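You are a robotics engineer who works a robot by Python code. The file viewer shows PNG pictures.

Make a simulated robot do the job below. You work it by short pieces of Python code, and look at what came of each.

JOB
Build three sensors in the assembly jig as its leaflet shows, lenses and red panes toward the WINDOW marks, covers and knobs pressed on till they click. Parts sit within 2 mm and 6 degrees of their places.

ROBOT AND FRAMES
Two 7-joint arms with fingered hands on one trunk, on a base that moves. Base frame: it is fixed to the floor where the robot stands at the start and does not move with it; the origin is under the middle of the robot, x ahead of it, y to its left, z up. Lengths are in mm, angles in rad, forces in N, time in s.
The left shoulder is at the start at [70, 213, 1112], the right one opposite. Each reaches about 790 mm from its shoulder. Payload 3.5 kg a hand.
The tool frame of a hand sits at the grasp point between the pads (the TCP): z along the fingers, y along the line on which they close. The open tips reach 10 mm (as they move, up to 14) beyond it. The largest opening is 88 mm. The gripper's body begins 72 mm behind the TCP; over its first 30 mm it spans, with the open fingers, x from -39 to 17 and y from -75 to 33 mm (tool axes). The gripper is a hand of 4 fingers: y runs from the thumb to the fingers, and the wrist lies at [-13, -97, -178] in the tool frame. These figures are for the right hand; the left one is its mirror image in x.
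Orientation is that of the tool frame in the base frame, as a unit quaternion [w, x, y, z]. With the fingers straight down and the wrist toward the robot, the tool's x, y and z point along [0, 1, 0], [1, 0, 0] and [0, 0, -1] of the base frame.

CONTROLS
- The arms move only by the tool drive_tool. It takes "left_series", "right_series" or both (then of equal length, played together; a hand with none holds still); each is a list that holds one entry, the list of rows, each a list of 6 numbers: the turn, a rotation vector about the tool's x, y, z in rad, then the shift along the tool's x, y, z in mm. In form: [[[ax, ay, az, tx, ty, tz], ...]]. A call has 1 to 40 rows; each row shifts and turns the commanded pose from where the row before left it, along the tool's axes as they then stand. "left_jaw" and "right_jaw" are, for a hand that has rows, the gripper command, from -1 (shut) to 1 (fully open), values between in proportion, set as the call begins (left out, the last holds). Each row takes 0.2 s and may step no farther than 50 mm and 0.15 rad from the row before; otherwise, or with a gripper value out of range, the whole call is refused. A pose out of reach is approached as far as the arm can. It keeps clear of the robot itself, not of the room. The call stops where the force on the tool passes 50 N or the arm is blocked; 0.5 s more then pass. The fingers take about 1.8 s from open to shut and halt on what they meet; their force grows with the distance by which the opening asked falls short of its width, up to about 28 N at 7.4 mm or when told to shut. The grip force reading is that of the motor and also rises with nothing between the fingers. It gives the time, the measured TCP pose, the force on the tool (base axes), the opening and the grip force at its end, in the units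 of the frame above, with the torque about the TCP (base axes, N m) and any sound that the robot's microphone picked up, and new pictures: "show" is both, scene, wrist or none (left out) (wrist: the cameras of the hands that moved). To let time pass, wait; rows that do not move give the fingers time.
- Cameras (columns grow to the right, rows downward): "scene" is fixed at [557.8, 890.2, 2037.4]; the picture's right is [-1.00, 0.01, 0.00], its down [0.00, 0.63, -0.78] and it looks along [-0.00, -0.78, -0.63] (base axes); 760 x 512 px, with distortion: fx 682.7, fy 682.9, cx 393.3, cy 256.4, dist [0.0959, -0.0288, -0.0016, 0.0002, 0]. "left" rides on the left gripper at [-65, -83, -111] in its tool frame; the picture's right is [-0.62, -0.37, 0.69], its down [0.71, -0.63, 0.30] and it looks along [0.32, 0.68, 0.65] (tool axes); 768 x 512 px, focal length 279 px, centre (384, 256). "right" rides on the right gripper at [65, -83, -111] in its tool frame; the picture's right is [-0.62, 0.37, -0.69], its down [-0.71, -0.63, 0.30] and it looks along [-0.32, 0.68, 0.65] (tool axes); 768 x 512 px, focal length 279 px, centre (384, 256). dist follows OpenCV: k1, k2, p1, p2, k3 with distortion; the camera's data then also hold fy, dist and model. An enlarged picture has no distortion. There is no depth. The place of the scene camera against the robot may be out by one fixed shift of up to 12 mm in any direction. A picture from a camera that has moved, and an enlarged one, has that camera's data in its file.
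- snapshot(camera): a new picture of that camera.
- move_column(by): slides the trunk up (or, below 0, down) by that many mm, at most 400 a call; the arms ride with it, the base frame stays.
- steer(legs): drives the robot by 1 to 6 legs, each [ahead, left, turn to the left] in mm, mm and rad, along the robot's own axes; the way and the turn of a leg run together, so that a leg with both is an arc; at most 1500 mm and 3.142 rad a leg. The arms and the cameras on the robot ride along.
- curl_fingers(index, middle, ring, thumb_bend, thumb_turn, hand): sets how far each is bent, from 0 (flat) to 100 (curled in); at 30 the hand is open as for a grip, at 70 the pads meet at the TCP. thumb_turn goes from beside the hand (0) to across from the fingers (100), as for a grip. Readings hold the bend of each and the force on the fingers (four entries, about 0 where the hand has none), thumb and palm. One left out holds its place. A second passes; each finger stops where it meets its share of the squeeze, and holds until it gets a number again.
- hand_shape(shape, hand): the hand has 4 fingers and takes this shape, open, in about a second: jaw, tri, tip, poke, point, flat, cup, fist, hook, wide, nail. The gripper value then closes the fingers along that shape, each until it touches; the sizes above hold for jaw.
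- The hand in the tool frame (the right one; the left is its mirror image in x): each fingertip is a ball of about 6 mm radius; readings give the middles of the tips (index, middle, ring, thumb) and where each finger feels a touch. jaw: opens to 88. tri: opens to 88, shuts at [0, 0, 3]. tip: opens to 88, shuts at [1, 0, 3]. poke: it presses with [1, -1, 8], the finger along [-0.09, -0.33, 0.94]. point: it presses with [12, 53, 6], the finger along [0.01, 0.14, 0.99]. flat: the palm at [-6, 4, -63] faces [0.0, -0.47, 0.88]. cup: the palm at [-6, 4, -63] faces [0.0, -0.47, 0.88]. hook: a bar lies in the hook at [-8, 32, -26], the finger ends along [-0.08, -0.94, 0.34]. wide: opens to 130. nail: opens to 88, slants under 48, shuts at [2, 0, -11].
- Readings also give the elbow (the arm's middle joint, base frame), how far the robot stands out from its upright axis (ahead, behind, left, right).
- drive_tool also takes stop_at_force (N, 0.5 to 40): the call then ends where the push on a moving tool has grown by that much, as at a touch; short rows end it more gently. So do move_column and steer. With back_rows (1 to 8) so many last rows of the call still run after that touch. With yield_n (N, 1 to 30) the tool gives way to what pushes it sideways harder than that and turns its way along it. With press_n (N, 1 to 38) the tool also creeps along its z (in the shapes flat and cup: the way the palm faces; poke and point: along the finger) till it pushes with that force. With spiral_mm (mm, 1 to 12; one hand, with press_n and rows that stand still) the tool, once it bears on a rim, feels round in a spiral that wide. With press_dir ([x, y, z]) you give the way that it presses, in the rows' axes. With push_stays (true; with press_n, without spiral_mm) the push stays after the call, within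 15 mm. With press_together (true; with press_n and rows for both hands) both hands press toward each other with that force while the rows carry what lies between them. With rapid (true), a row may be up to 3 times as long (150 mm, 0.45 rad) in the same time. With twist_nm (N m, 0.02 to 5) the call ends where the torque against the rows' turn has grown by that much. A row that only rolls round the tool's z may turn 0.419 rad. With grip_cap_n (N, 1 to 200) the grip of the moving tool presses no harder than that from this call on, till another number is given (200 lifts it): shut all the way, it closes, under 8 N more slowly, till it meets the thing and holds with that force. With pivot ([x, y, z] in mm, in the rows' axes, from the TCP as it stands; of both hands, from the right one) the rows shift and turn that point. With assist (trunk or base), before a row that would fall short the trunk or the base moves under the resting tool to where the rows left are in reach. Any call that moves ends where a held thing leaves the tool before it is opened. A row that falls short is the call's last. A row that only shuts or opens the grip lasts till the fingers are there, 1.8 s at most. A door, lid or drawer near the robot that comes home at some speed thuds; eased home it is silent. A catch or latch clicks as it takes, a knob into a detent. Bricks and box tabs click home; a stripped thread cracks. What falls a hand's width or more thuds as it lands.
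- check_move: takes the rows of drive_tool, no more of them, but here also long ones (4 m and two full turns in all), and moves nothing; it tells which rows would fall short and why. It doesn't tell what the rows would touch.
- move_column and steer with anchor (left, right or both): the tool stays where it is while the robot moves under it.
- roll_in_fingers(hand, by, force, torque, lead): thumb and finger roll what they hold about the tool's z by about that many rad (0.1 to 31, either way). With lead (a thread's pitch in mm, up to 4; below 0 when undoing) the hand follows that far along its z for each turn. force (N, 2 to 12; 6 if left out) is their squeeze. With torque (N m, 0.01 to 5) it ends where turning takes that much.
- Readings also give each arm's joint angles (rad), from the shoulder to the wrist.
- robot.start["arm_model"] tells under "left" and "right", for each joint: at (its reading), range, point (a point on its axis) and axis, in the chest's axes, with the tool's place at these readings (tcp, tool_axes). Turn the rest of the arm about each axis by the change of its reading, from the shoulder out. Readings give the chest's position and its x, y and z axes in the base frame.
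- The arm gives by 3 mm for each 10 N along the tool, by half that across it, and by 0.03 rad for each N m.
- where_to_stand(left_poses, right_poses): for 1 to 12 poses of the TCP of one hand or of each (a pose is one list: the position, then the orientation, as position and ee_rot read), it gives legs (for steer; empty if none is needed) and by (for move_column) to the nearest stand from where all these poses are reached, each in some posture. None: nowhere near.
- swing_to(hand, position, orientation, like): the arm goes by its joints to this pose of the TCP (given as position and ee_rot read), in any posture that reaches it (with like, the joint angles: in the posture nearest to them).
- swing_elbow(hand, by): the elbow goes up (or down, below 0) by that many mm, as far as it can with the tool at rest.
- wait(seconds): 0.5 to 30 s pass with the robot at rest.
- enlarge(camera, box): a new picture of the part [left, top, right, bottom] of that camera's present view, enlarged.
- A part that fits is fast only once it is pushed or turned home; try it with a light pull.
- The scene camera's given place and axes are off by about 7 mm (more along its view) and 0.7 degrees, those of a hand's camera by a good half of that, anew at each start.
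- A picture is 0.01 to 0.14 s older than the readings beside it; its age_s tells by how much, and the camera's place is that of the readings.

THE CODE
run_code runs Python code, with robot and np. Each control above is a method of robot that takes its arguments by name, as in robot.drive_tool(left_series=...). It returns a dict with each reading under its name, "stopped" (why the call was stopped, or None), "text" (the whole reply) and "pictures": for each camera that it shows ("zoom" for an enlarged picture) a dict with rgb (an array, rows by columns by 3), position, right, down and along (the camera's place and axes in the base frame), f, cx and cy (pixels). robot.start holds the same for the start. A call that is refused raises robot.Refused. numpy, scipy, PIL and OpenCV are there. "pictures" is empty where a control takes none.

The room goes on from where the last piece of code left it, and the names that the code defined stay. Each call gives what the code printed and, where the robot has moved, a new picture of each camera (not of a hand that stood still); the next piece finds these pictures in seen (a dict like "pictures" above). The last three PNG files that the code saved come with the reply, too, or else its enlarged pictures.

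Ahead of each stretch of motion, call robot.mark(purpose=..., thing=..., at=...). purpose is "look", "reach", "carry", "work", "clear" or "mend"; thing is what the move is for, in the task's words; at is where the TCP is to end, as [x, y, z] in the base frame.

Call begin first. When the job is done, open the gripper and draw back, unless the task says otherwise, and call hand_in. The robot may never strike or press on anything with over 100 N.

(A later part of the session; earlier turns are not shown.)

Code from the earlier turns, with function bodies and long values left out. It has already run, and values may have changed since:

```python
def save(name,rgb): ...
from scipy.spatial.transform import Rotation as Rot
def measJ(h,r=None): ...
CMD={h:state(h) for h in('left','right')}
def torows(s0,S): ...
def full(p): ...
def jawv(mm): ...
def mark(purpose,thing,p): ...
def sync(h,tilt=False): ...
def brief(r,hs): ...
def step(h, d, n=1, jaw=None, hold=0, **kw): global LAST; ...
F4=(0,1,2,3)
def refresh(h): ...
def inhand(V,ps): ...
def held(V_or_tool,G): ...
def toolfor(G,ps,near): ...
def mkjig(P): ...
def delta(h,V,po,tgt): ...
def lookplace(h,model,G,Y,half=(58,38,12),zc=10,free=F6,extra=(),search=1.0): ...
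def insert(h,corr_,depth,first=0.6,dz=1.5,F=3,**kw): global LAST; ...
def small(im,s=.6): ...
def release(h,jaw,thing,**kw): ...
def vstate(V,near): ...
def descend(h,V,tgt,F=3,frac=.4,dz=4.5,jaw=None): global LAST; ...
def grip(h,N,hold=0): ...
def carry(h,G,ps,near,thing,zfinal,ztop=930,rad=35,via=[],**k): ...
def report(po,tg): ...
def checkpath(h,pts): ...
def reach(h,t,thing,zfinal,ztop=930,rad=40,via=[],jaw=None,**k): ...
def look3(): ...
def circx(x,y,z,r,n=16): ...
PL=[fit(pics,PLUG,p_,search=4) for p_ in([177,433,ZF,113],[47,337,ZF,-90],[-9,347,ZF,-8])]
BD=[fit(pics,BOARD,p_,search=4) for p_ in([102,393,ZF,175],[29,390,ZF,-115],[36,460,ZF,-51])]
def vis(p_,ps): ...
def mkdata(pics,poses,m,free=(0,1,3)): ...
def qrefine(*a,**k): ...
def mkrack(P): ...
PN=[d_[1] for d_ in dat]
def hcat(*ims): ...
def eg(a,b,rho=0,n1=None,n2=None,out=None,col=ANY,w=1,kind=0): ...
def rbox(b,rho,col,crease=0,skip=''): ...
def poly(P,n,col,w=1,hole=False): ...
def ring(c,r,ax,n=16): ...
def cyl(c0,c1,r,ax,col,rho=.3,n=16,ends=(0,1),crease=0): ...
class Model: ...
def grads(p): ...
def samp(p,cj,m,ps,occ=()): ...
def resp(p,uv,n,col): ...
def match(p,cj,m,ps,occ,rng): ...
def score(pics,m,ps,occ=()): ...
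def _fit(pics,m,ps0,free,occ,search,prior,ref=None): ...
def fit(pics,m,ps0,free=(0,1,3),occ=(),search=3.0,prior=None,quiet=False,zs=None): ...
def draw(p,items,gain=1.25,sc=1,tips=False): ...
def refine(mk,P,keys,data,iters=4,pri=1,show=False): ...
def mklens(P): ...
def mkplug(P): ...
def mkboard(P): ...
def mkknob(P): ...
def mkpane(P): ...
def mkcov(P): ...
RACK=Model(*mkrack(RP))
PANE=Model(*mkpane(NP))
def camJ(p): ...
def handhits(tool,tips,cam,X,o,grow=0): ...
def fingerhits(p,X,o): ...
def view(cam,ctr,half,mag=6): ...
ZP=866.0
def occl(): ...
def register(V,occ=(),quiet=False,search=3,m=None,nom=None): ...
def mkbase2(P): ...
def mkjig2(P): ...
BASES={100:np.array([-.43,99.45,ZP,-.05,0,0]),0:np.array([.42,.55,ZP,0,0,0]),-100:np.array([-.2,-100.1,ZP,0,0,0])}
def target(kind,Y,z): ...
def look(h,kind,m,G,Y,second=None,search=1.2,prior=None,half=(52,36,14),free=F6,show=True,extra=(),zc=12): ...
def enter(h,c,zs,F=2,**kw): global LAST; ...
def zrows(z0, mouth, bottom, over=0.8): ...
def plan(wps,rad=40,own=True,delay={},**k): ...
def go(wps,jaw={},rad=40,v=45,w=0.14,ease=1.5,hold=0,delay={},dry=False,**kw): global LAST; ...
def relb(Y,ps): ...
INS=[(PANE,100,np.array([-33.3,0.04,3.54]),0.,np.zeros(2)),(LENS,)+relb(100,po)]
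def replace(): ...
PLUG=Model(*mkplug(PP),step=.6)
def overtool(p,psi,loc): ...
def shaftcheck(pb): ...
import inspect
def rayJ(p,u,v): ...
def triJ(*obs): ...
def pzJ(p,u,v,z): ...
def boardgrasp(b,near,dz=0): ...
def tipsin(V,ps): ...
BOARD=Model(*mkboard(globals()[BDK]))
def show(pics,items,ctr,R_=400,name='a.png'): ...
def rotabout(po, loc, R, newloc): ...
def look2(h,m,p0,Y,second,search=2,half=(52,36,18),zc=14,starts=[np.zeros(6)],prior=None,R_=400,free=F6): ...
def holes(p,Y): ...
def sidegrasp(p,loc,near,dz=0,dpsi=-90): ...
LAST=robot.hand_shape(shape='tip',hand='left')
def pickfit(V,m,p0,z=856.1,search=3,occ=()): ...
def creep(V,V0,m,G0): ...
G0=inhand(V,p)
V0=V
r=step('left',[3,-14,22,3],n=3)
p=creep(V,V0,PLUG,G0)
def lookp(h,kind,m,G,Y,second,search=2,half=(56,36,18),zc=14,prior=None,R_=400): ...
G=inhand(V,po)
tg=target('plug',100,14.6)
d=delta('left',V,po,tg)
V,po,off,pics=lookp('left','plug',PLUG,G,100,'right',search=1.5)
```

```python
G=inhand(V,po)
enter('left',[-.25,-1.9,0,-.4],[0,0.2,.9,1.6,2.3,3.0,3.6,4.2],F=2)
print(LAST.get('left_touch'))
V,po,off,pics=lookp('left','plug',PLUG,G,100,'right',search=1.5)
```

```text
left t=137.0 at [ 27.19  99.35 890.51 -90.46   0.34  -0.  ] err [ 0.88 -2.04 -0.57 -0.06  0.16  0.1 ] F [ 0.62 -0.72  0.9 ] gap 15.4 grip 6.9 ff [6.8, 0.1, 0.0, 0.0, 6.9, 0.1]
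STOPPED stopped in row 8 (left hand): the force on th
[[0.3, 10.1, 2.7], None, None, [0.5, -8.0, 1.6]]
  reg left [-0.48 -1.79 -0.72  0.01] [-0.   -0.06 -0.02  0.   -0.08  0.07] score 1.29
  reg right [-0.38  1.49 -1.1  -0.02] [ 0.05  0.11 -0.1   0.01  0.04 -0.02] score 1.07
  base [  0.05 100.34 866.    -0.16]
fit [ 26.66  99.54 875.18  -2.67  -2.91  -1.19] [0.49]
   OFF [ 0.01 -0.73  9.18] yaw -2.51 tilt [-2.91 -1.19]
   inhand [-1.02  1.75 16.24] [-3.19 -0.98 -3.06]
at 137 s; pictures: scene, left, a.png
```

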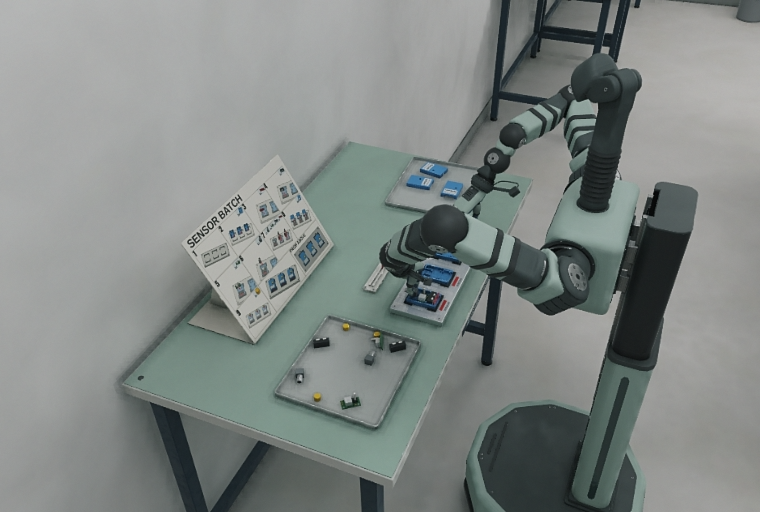

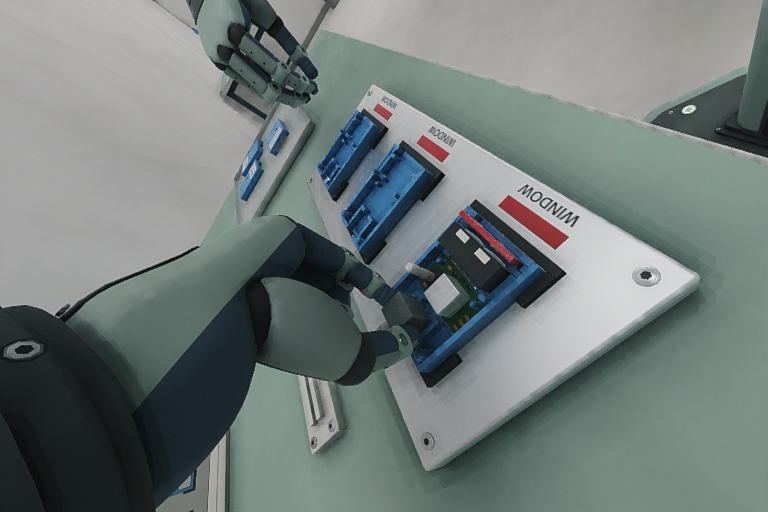

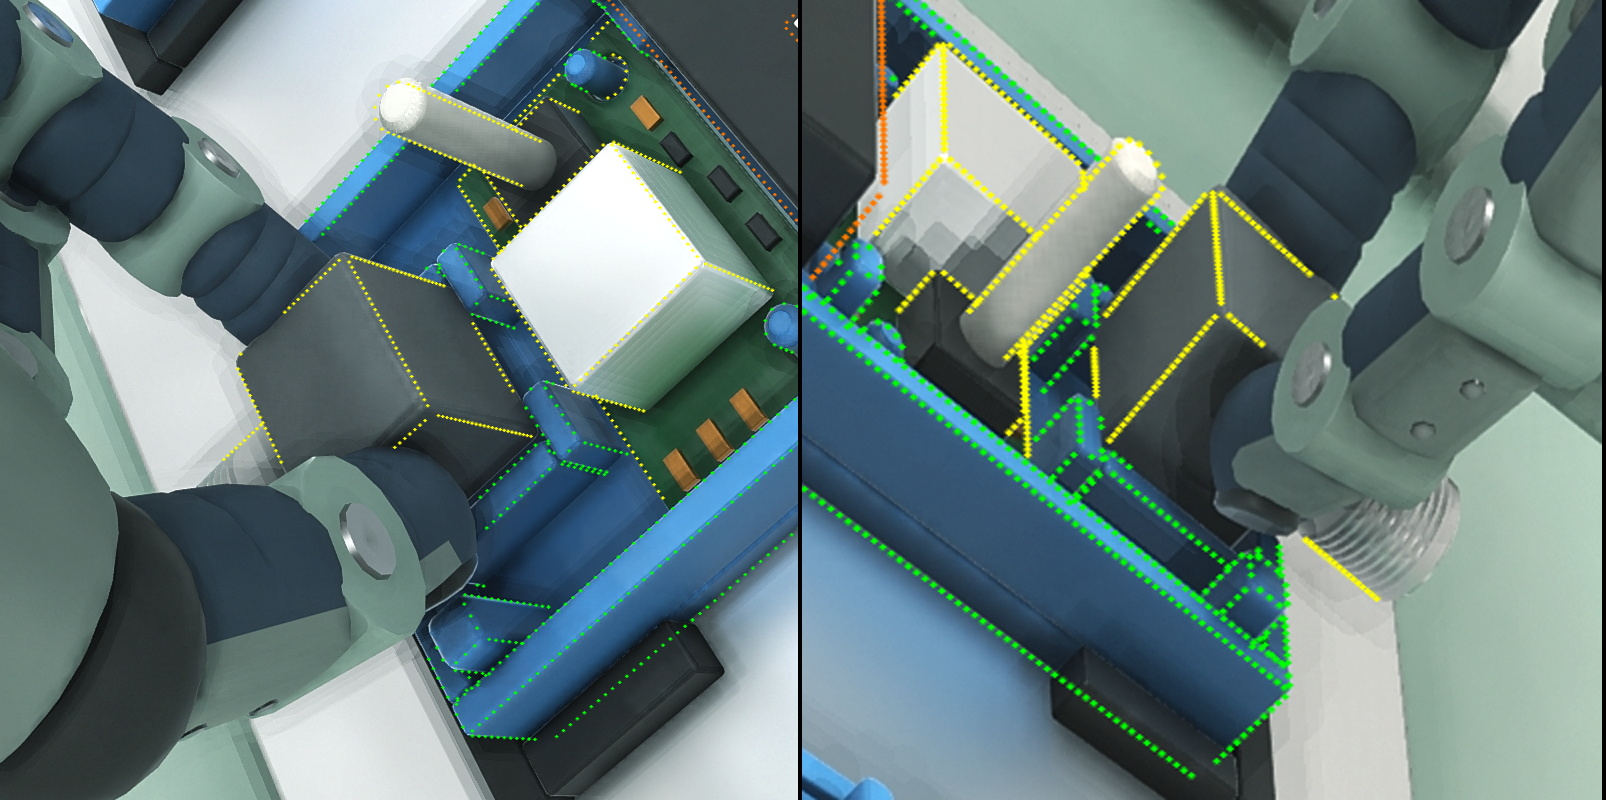

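```python
sync('left'); enter('left',[0,.7,0,.6],[0,.4,.9,1.4],F=2.5)
print(LAST.get('left_touch'))
V,po,off,pics=lookp('left','plug',PLUG,G,100,'right',search=1.5)
```

```text
left t=137.9 at [ 26.91 100.04 890.88 -90.01   0.25   0.04] err [-0.28 -0.01  1.77 -0.15  0.07  0.14] F [ 0.01 -0.54  0.3 ] gap 15.4 grip 7.0 ff [7.2, 0.0, 0.1, 0.1, 6.3, 0.0]
[[0.6, 10.1, 2.9], None, None, [-0.5, -8.5, 2.5]]
  reg left [-0.8  -2.01  0.88 -0.05] [ 0.   -0.15 -0.05  0.01 -0.16 -0.04] score 1.32
  reg right [-0.39  1.49 -1.13 -0.02] [ 0.05  0.11 -0.1   0.01  0.04 -0.01] score 1.10
  base [ -0.47 100.44 866.     0.  ]
fit [ 26.18 100.71 873.9   -0.48  -0.92   0.47] [0.52]
   OFF [0.06 0.27 7.9 ] yaw -0.48 tilt [-0.92  0.47]
   inhand [-1.46  1.57 16.39] [-1.15  0.56 -1.35]
at 138 s; pictures: scene, a.png
```

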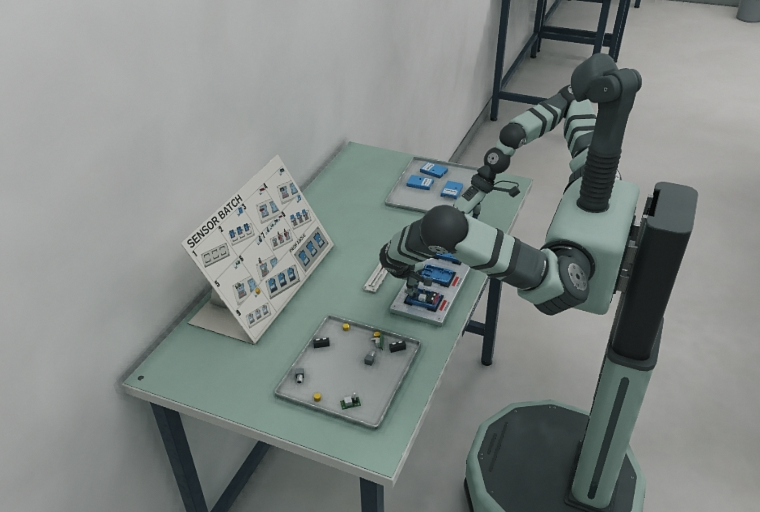

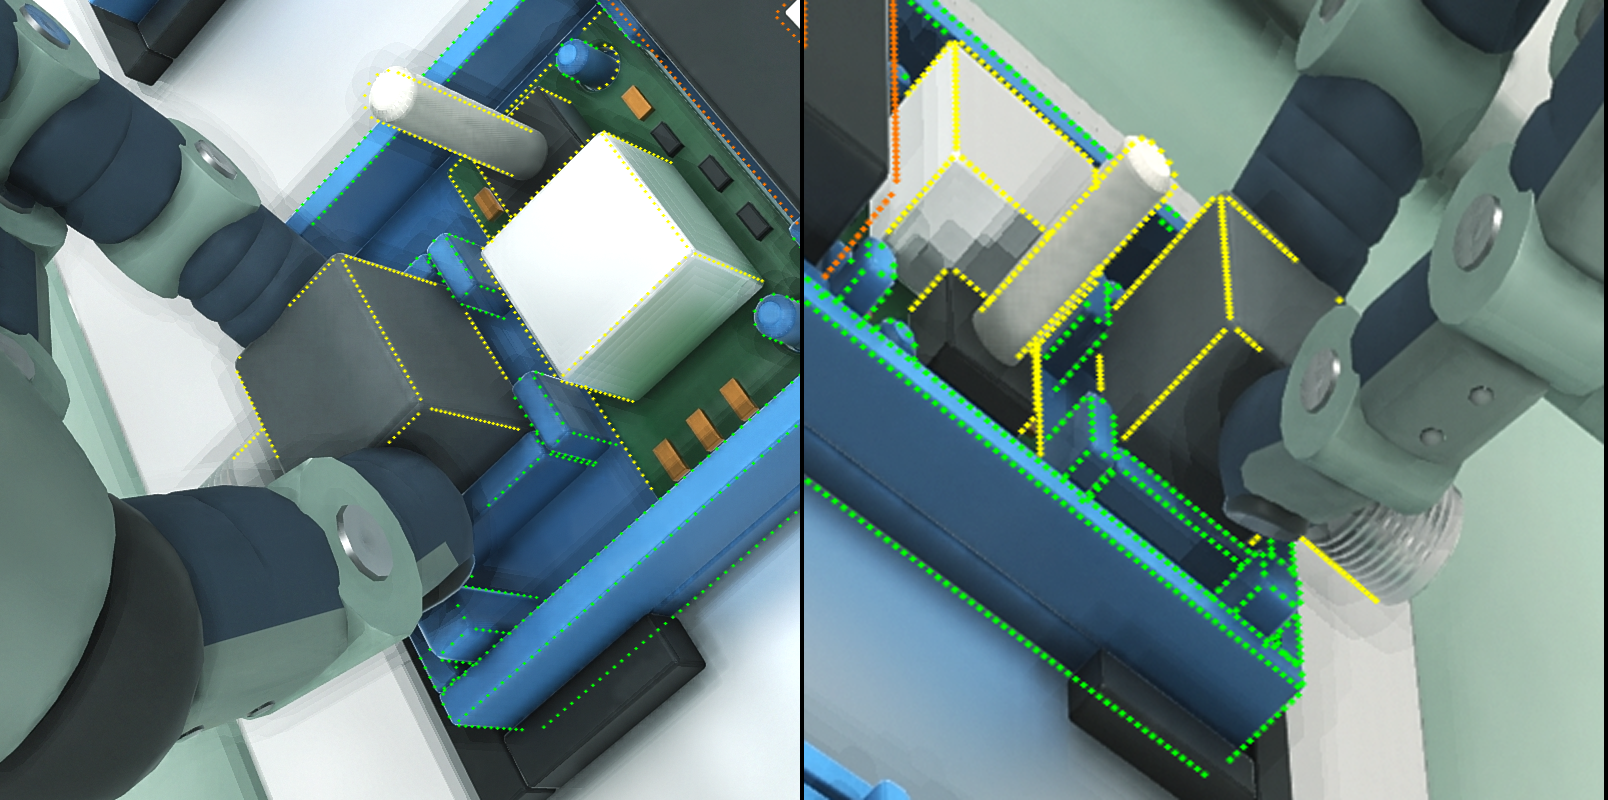

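```python
release('left',22,'plug',hold=1); print(LAST.get('left_touch'))
V,po,pics=look2('left',PLUG,target('plug',100,4.2),100,'right',search=1.5,half=(56,36,18),starts=[np.zeros(6),[0,0,3,0,0,0]]); report(po,target('plug',100,0))
```

```text
left t=139.4 at [ 26.76  99.66 890.91 -90.01   0.28   0.09] err [-0.43 -0.4   1.79 -0.15  0.1   0.2 ] F [ 0.27 -1.19  1.6 ] gap 20.9 grip 0.1 ff [0.1, 0.0, 0.0, 0.1, 1.4, 0.1]
[None, None, None, [1.7, -17.3, 9.3]]
  reg left [-0.81 -2.03  0.84 -0.05] [ 0.   -0.15 -0.03  0.01 -0.17 -0.06] score 1.34
  reg right [-0.35  1.52 -1.11 -0.03] [ 0.06  0.12 -0.12  0.01  0.05 -0.01] score 1.14
  base [ -0.48 100.45 866.     0.02]
fit [ 25.99 100.59 870.02  -2.12  -1.78  -0.97] [0.48 0.46]
   OFF [-0.13  0.13  4.02] yaw -2.14 tilt [-1.78 -0.97]
at 139 s; pictures: scene, left, a.png
```

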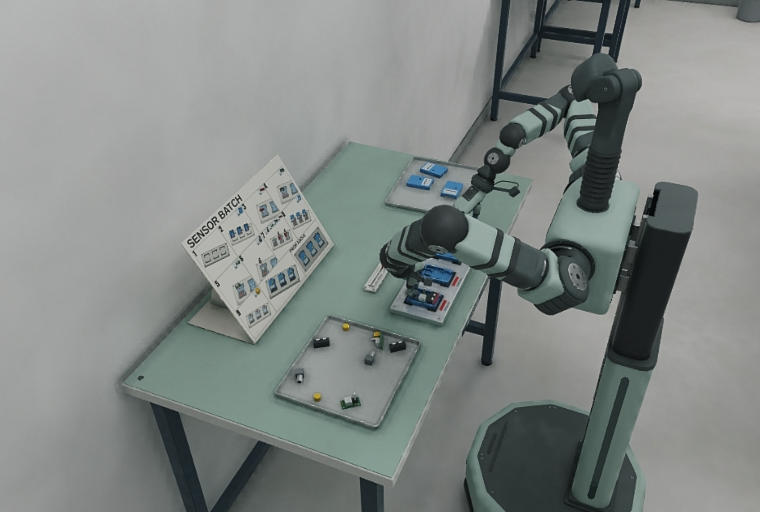

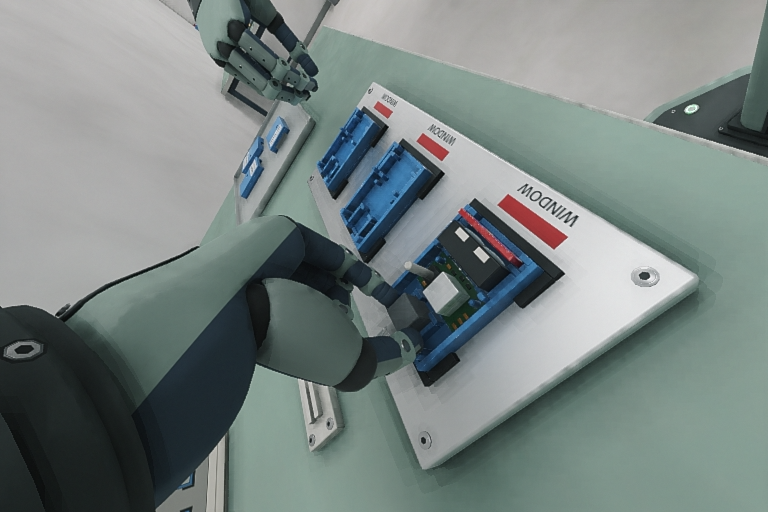

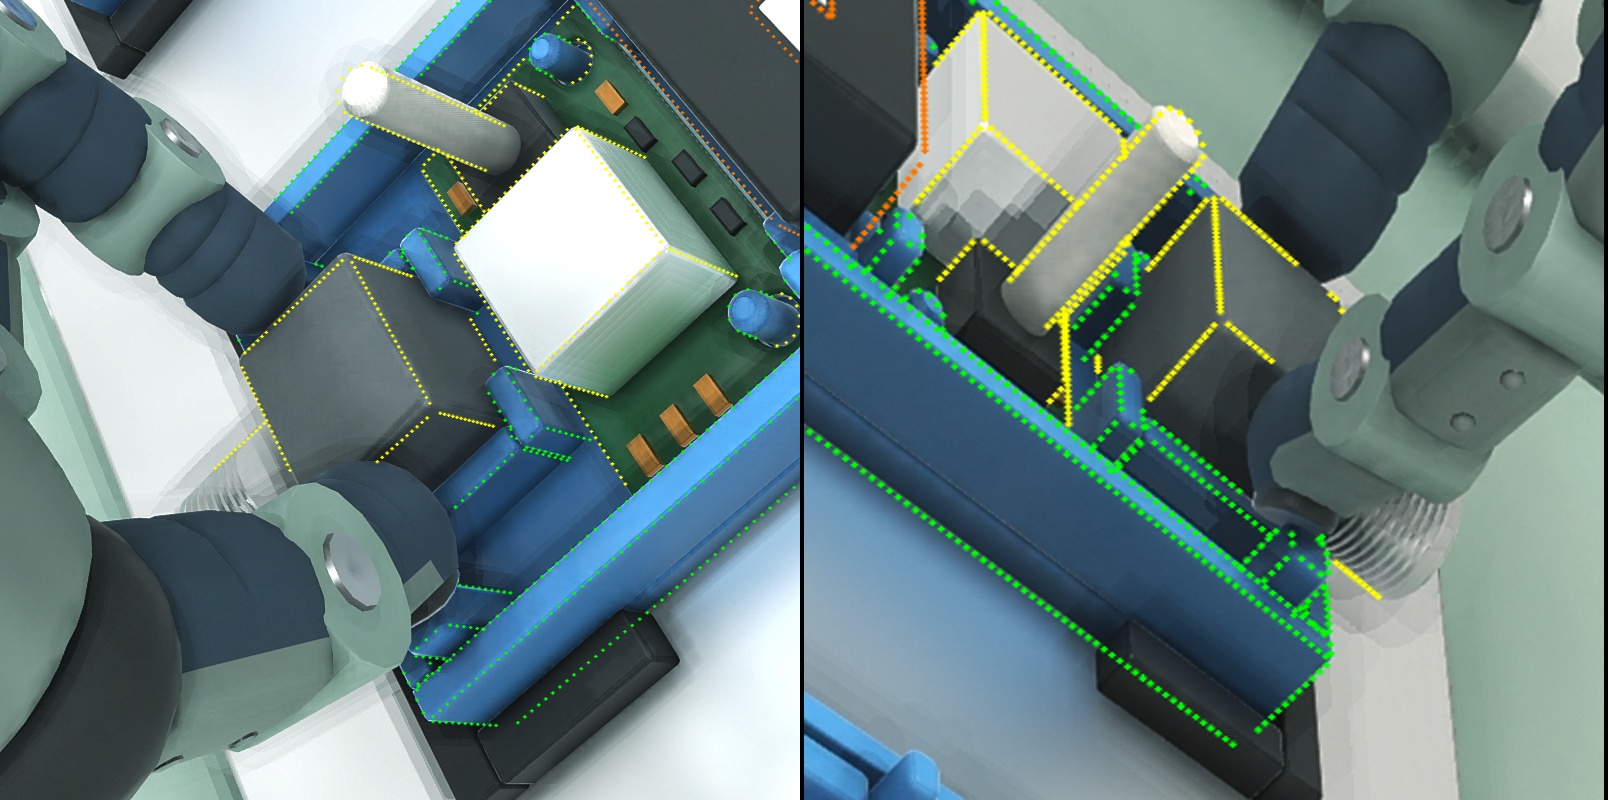

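```python
INS.append((PLUG,)+relb(100,np.r_[po[:3],BASES[100][3],0,0])); replace()
sync('left'); c=CMD['left'].copy(); up=np.r_[c[:2],925,c[3:]]
for Y in (0,-100):
    for psi in (0,-10,-180):
        print(Y,psi,end=' '); checkpath('left',[up,[3,Y+3,925,psi],[3,Y+3,883,psi]])
checkpath('left',[up,[37,463,925,-52],[37,463,867,-52]])
checkpath('left',[up,[28,268,925,20],[28,268,867,20]])
sync('right'); checkpath('right',[[28,268,925,20],[28,268,867,20]])
print(PN)
VS=view('scene',[80,370,862],(140,150,15),6)
BD[2]=fit([VS],BOARD,BD[2],free=(0,1,3),search=3)
VR=view('right',[150,-30,868],(20,70,14),6)
for i in (1,2): print(fit([VR],PANE,PN[i],free=(0,1),search=3))
save('a.png',draw(VR,[(PANE,PN[1]),(PANE,PN[2])]))
```

```text
0 0 6 ['every row is in reach']
0 -10 5 ['every row is in reach']
0 -180 5 ['every row is in reach']
-100 0 6 ['every row is in reach']
-100 -10 5 ['every row is in reach']
-100 -180 5 ['every row is in reach']
5 ['every row is in reach']
6 ['every row is in reach']
4 ['right hand would fall short: row 3, 4 (row 3: the arm would meet the other arm; short by 108.0 mm and 0.157 rad; no clear posture reaches the last pose from here; it does with the base 0.0 mm ahead and 100.0 to the left; it does with the tool turned by [0.349, -0.384, 0.0] rad about the base axes; with assist the robot looks for a place from which the rows are in reach)']
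[array([149.94,  65.06, 858.7 ,   0.05,   0.  ,   0.  ]), array([149.85,  -0.03, 858.7 ,  -0.47,   0.  ,   0.  ]), array([149.79, -65.15, 858.7 ,  -0.08,   0.  ,   0.  ])]
fit [ 36.71 463.02 855.3  -51.81   0.     0.  ] score [0.98]
fit [145.45  -1.02 858.7   -0.47   0.     0.  ] score [0.68]
[145.45  -1.02 858.7   -0.47   0.     0.  ]
fit [146.19 -68.75 858.7   -0.08   0.     0.  ] score [0.]
[146.19 -68.75 858.7   -0.08   0.     0.  ]
at 139 s; pictures: scene, a.png
```

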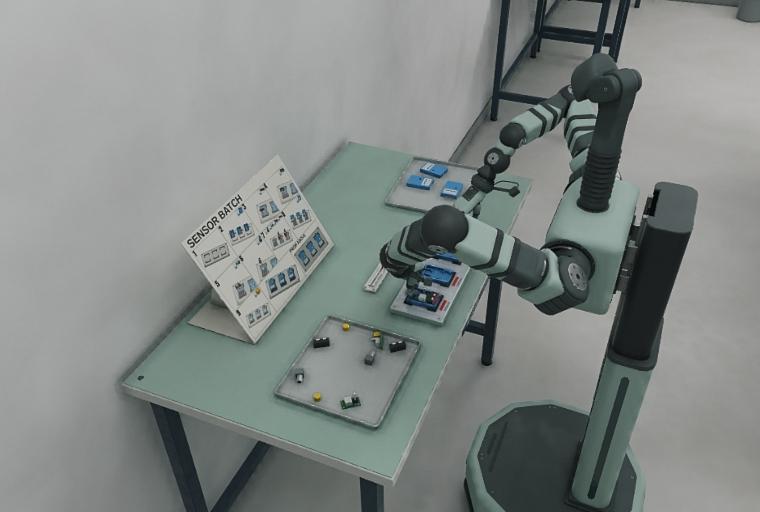

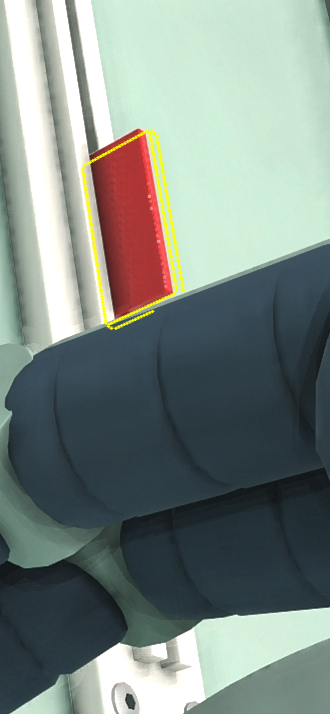

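```python
GB_X=np.array([.64,3.0,12.3])
gl=sidegrasp(BD[2],GB_X,-50,15,dpsi=0); gr=np.r_[150,0,892,0,0,0]
sync('left'); sync('right'); cl=CMD['left'].copy(); cr=CMD['right'].copy()
mark('reach','circuit board and red pane',gl+[0,0,-15,0,0,0])
go({'left':[np.r_[cl[:2],925,cl[3:]],np.r_[gl[:2],925,gl[3:]],gl],'right':[np.r_[gr[:2],925,gr[3:]],gr]},rad=30,delay={'right':3},hold=1)
VLp=view('left',BD[2][:3]+[0,0,14],(30,30,20),6); pb,qb=pickfit(VLp,BOARD,BD[2],search=4); print(tipsin(VLp,qb))
VRp=view('right',[150,0,870],(18,32,18),6); pn,qn=pickfit(VRp,PANE,PN[1],z=858.7,search=3,occ=[]); print(tipsin(VRp,qn))
save('a.png',hcat(draw(VLp,[(BOARD,pb)],tips=True,gain=1.5),draw(VRp,[(PANE,pn)],tips=True)))
```

```text
left t=143.3 at [ 38.94 464.3  883.18 -51.8   -0.01   0.23] err [-0.52 -0.07  0.58  0.02 -0.01  0.23] F [ 0.52 -0.22  1.  ] gap 21.4 grip 0.0 ff [0.0, 0.0, 0.0, 0.1, 0.0, 0.0]
right t=143.3 at [148.57  -2.81 894.77   0.18  -0.29   0.13] err [-1.43 -2.81  2.77  0.18 -0.29  0.13] F [0.85 0.03 0.  ] gap 17.3 grip 0.1 ff [0.1, 0.0, 0.0, 0.0, 0.1, 0.0]
fit [ 35.64 461.12 856.1  -52.51   0.     0.  ] score [0.71]
[[ 17.08   4.88  24.19]
 [ -2.51  11.46  67.21]
 [ -5.68  24.6   75.06]
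 [-17.82   4.65  24.38]]
fit [148.16   0.   858.7   -0.1    0.     0.  ] score [0.52]
[[ 14.6    3.76  33.06]
 [ 14.57  -9.04  33.23]
 [ -4.11 -24.14  83.1 ]
 [-13.56  -3.58  33.8 ]]
at 143 s; pictures: scene, right, left, a.png
```

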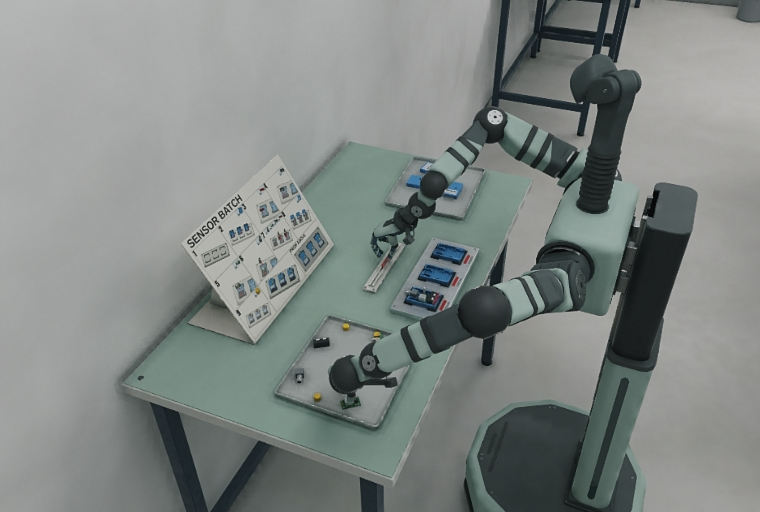

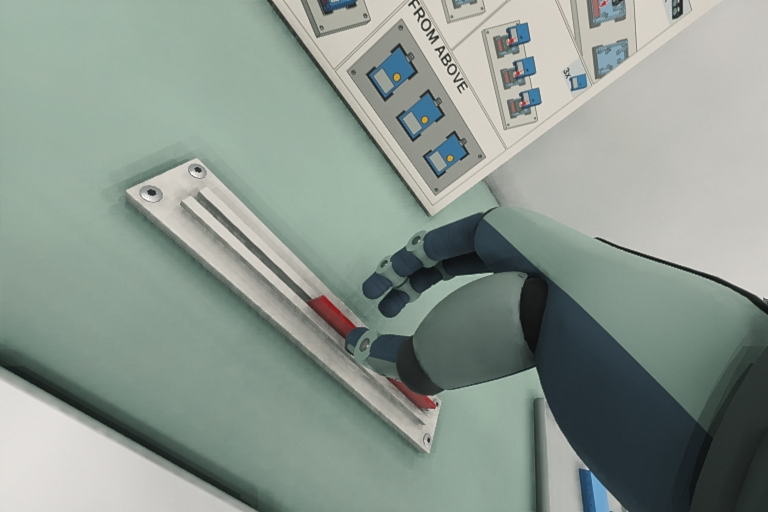

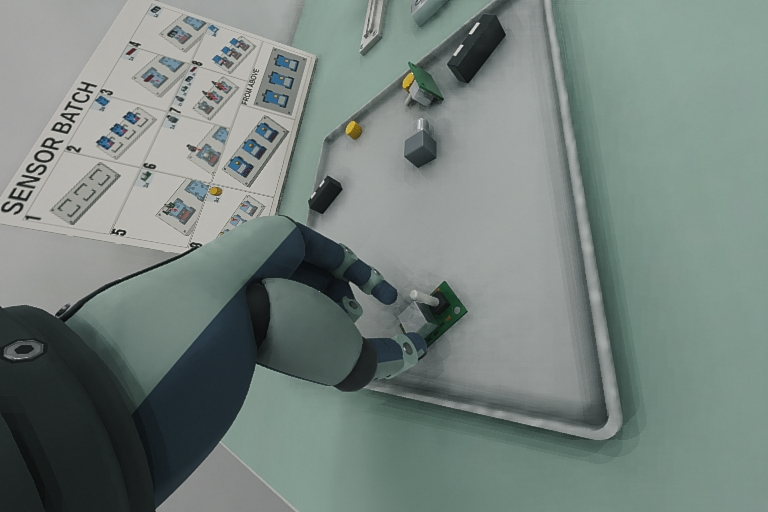

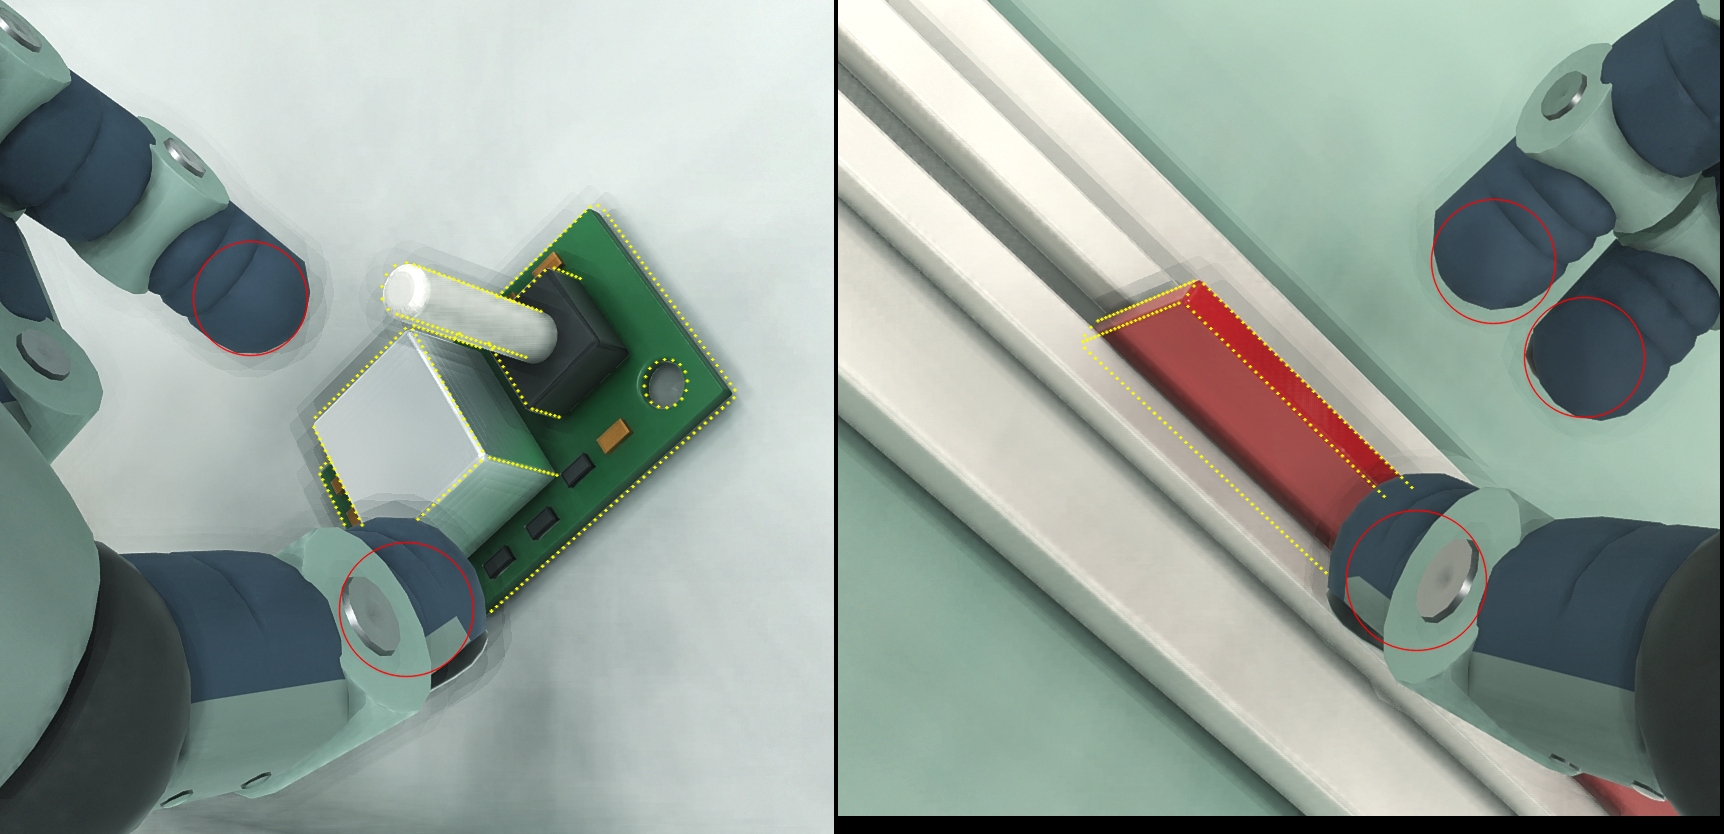

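```python
p6=fit([VLp],BOARD,pb,free=F4,search=1)
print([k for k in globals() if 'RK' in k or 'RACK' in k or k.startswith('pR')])
VR2=view('right',[150,20,862],(24,110,14),4); 
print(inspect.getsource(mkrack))
```

```text
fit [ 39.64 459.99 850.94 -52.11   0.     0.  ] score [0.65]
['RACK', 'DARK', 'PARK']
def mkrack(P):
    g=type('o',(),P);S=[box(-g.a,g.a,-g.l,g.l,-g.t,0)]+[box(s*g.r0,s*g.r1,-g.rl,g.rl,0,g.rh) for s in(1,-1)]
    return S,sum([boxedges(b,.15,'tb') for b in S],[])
at 143 s; pictures: 1449_zoom.png, 1450_zoom.png, 1451_zoom.png
```

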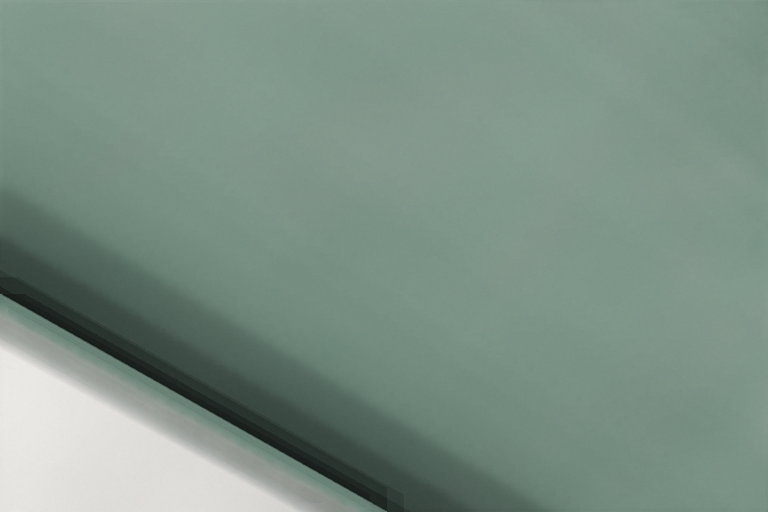

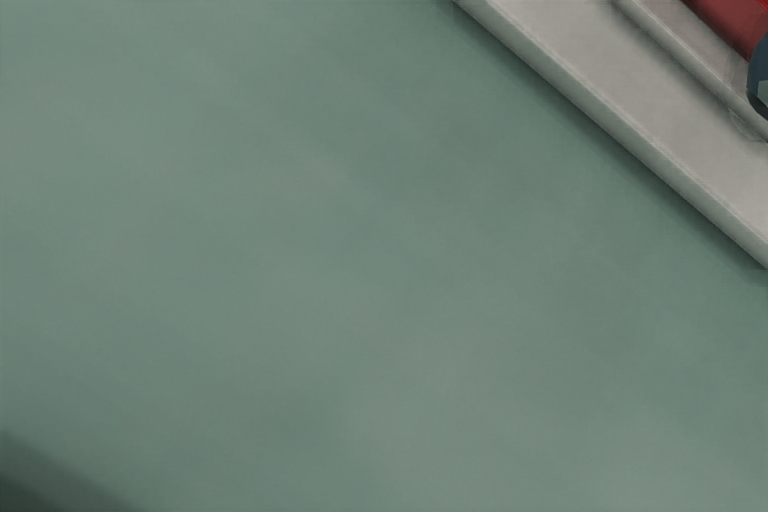

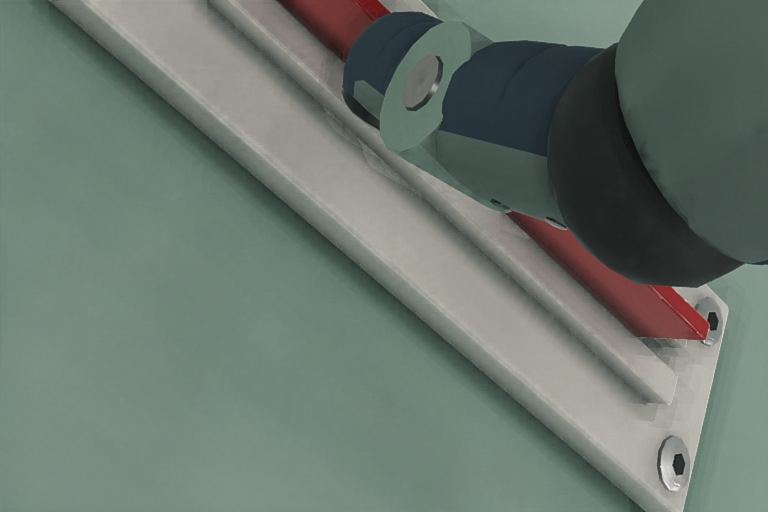

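```python
pr=fit([VR2],RACK,[149,0,858.7,0],free=F4,search=3)
pn,qn=pickfit(VRp,PANE,pn,z=pr[2],search=2); print(tipsin(VRp,qn))
pb,qb=pickfit(VLp,BOARD,pb,z=855.3,search=2); print(tipsin(VLp,qb))
save('a.png',draw(VR2,[(RACK,pr),(PANE,pn)]))
```

```text
fit [148.58  -0.4  858.15  -0.05   0.     0.  ] score [0.84 0.84 0.84]
fit [148.52  -0.17 858.15  -0.05   0.     0.  ] score [0.52]
[[ 14.25   3.92  33.61]
 [ 14.2   -8.88  33.78]
 [ -4.49 -23.96  83.65]
 [-13.92  -3.39  34.35]]
fit [ 36.22 461.   855.3  -51.92   0.     0.  ] score [0.78]
[[ 16.68   4.33  24.99]
 [ -2.84  11.11  68.01]
 [ -5.87  24.27  75.86]
 [-18.22   4.45  25.18]]
at 143 s; pictures: a.png
```

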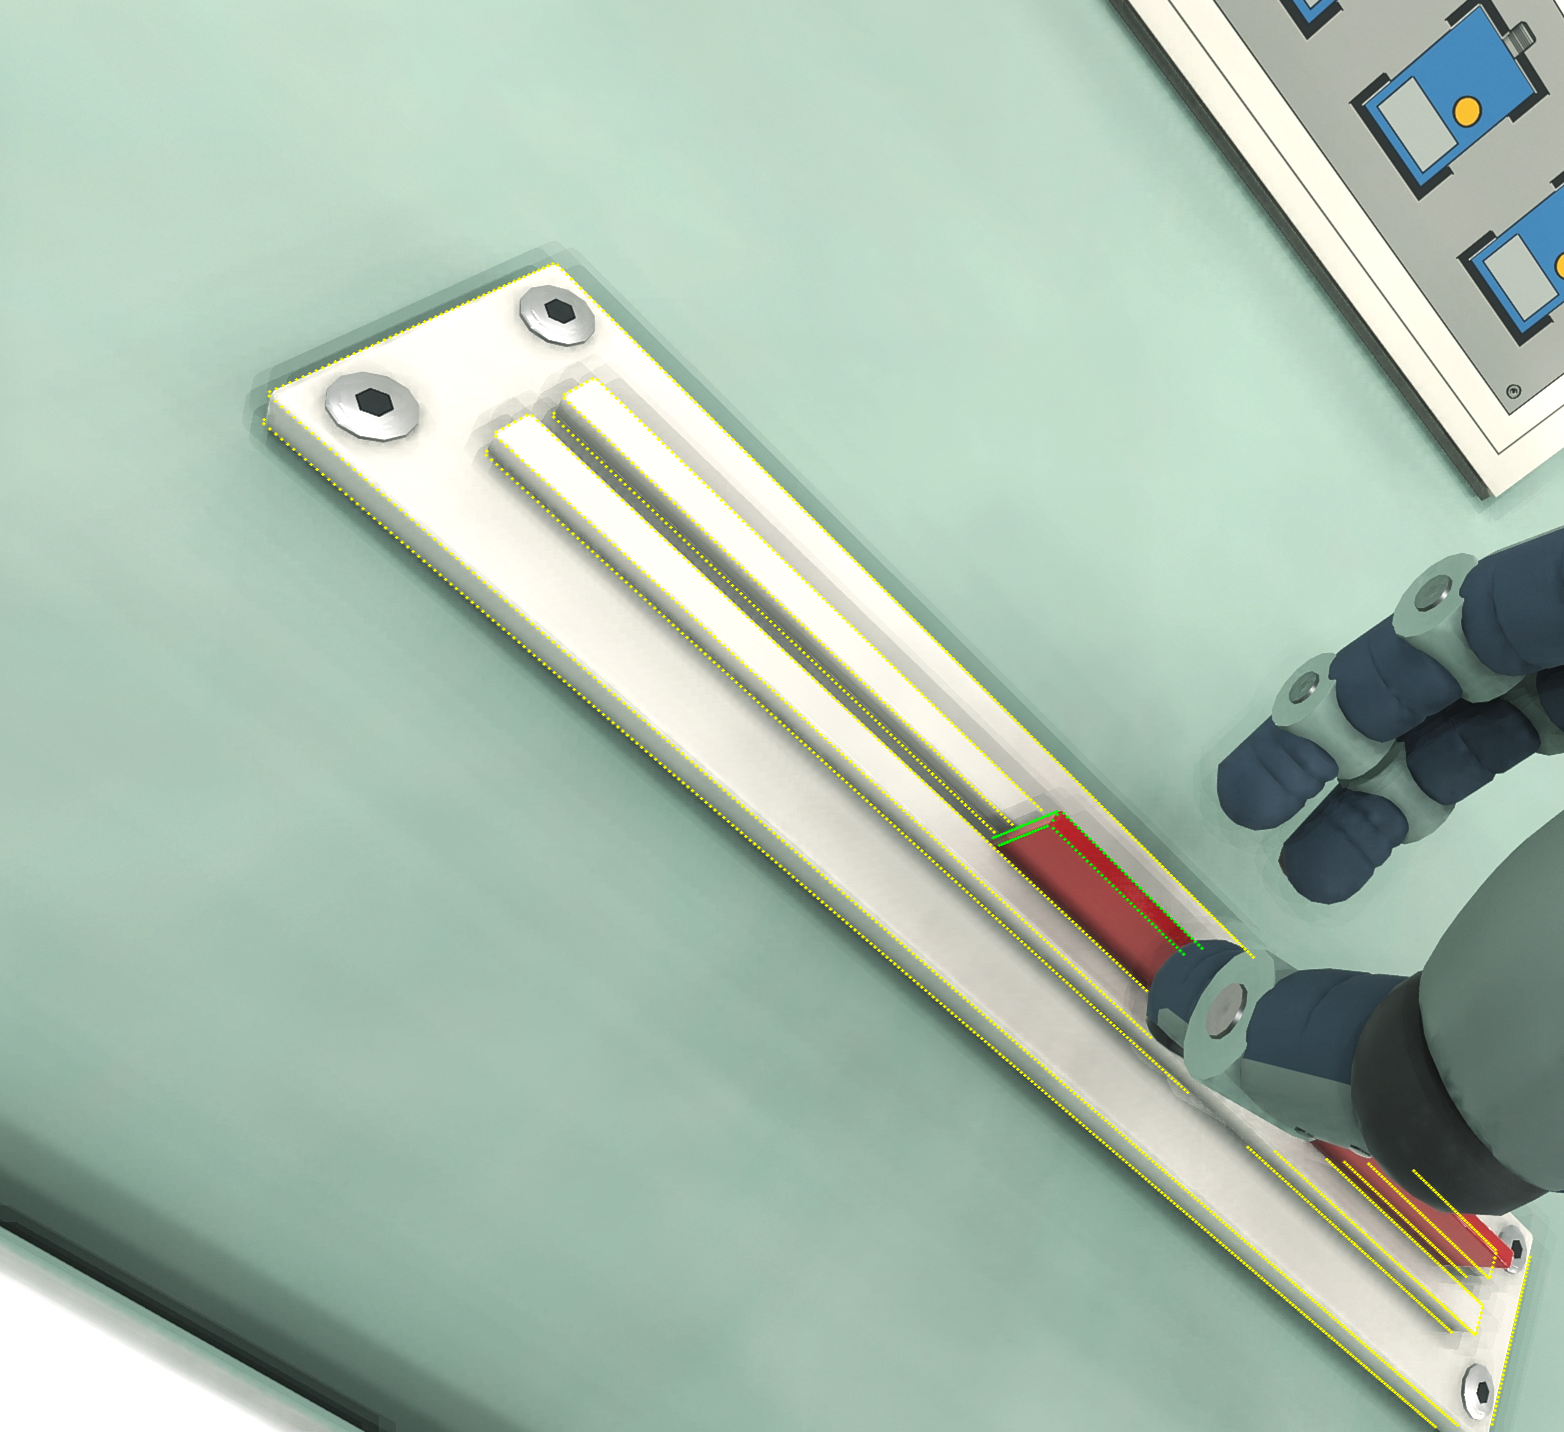

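```python
def descend2(D,jaw={},F=2.5,frac=.4,dz=4.5):
    global LAST
    n=max(3,max(int(np.ceil(abs(d[2])/dz)) for d in D.values())); a={}
    for h,d in D.items():
        d=full(np.array(d,float)); S=[CMD[h]+d*np.array([k,k,t,k,k,k]) for t in np.arange(1,n+1)/n for k in [min(1,t/frac)]]
        a[h+'_series']=[torows(CMD[h],S)]; CMD[h]=S[-1]
    a.update({h+'_jaw':jawv(j) for h,j in jaw.items()})
    r=robot.drive_tool(**a,stop_at_force=F); LAST=r; brief(r,list(D)); return r
dl=sidegrasp(qb,GB_X,-50,0,dpsi=0)-vstate(VLp,-50); dl[4:]=0
dr=np.r_[-.2,1.7,-19.3,0,0,0]; print(dl,dr)
descend2({'left':dl,'right':dr},jaw={'left':28})
VLp=view('left',BD[2][:3]+[0,0,12],(28,28,18),6); pb,qb=pickfit(VLp,BOARD,pb,z=855.3,search=2); print(tipsin(VLp,qb))
VR2=view('right',[150,20,862],(24,110,14),4); pr=fit([VR2],RACK,pr,free=F4,search=2)
VRp=view('right',[150,0,868],(18,32,16),6); pn,qn=pickfit(VRp,PANE,pn,z=pr[2],search=2); print(tipsin(VRp,qn))
save('a.png',hcat(draw(VLp,[(BOARD,pb)],tips=True,gain=1.5),draw(VRp,[(PANE,pn)],tips=True)))
```

```text
[ -0.27  -0.92 -15.58  -0.12   0.     0.  ] [ -0.2   1.7 -19.3   0.    0.    0. ]
left t=144.8 at [ 39.08 464.75 868.35 -51.77   0.     0.22] err [-0.11  1.3   1.33  0.16  0.    0.22] F [-0.48  0.13  0.1 ] gap 26.6 grip 0.0 ff [0.1, 0.1, 0.0, 0.0, 0.1, 0.0]
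right t=144.8 at [149.13   0.64 875.87   0.13  -0.28   0.03] err [-0.67 -1.06  3.17  0.13 -0.28  0.03] F [-0.03 -0.45  0.4 ] gap 17.3 grip 0.0 ff [0.0, 0.0, 0.0, 0.0, 0.0, 0.1]
fit [ 37.04 461.42 855.3  -52.09   0.     0.  ] score [0.87]
[[ 19.42   2.98   9.85]
 [ -3.32  10.59  53.18]
 [ -6.39  23.74  61.03]
 [-21.58   2.95  10.15]]
fit [149.36  -0.56 859.29  -0.02   0.     0.  ] score [0.86 0.86 0.86]
fit [149.23   0.07 859.29  -0.17   0.     0.  ] score [0.57]
[[ 14.09   7.15  13.56]
 [ 14.05  -5.65  13.75]
 [ -4.61 -20.67  63.65]
 [-14.08  -0.2   14.32]]
at 145 s; pictures: scene, right, left, a.png
```

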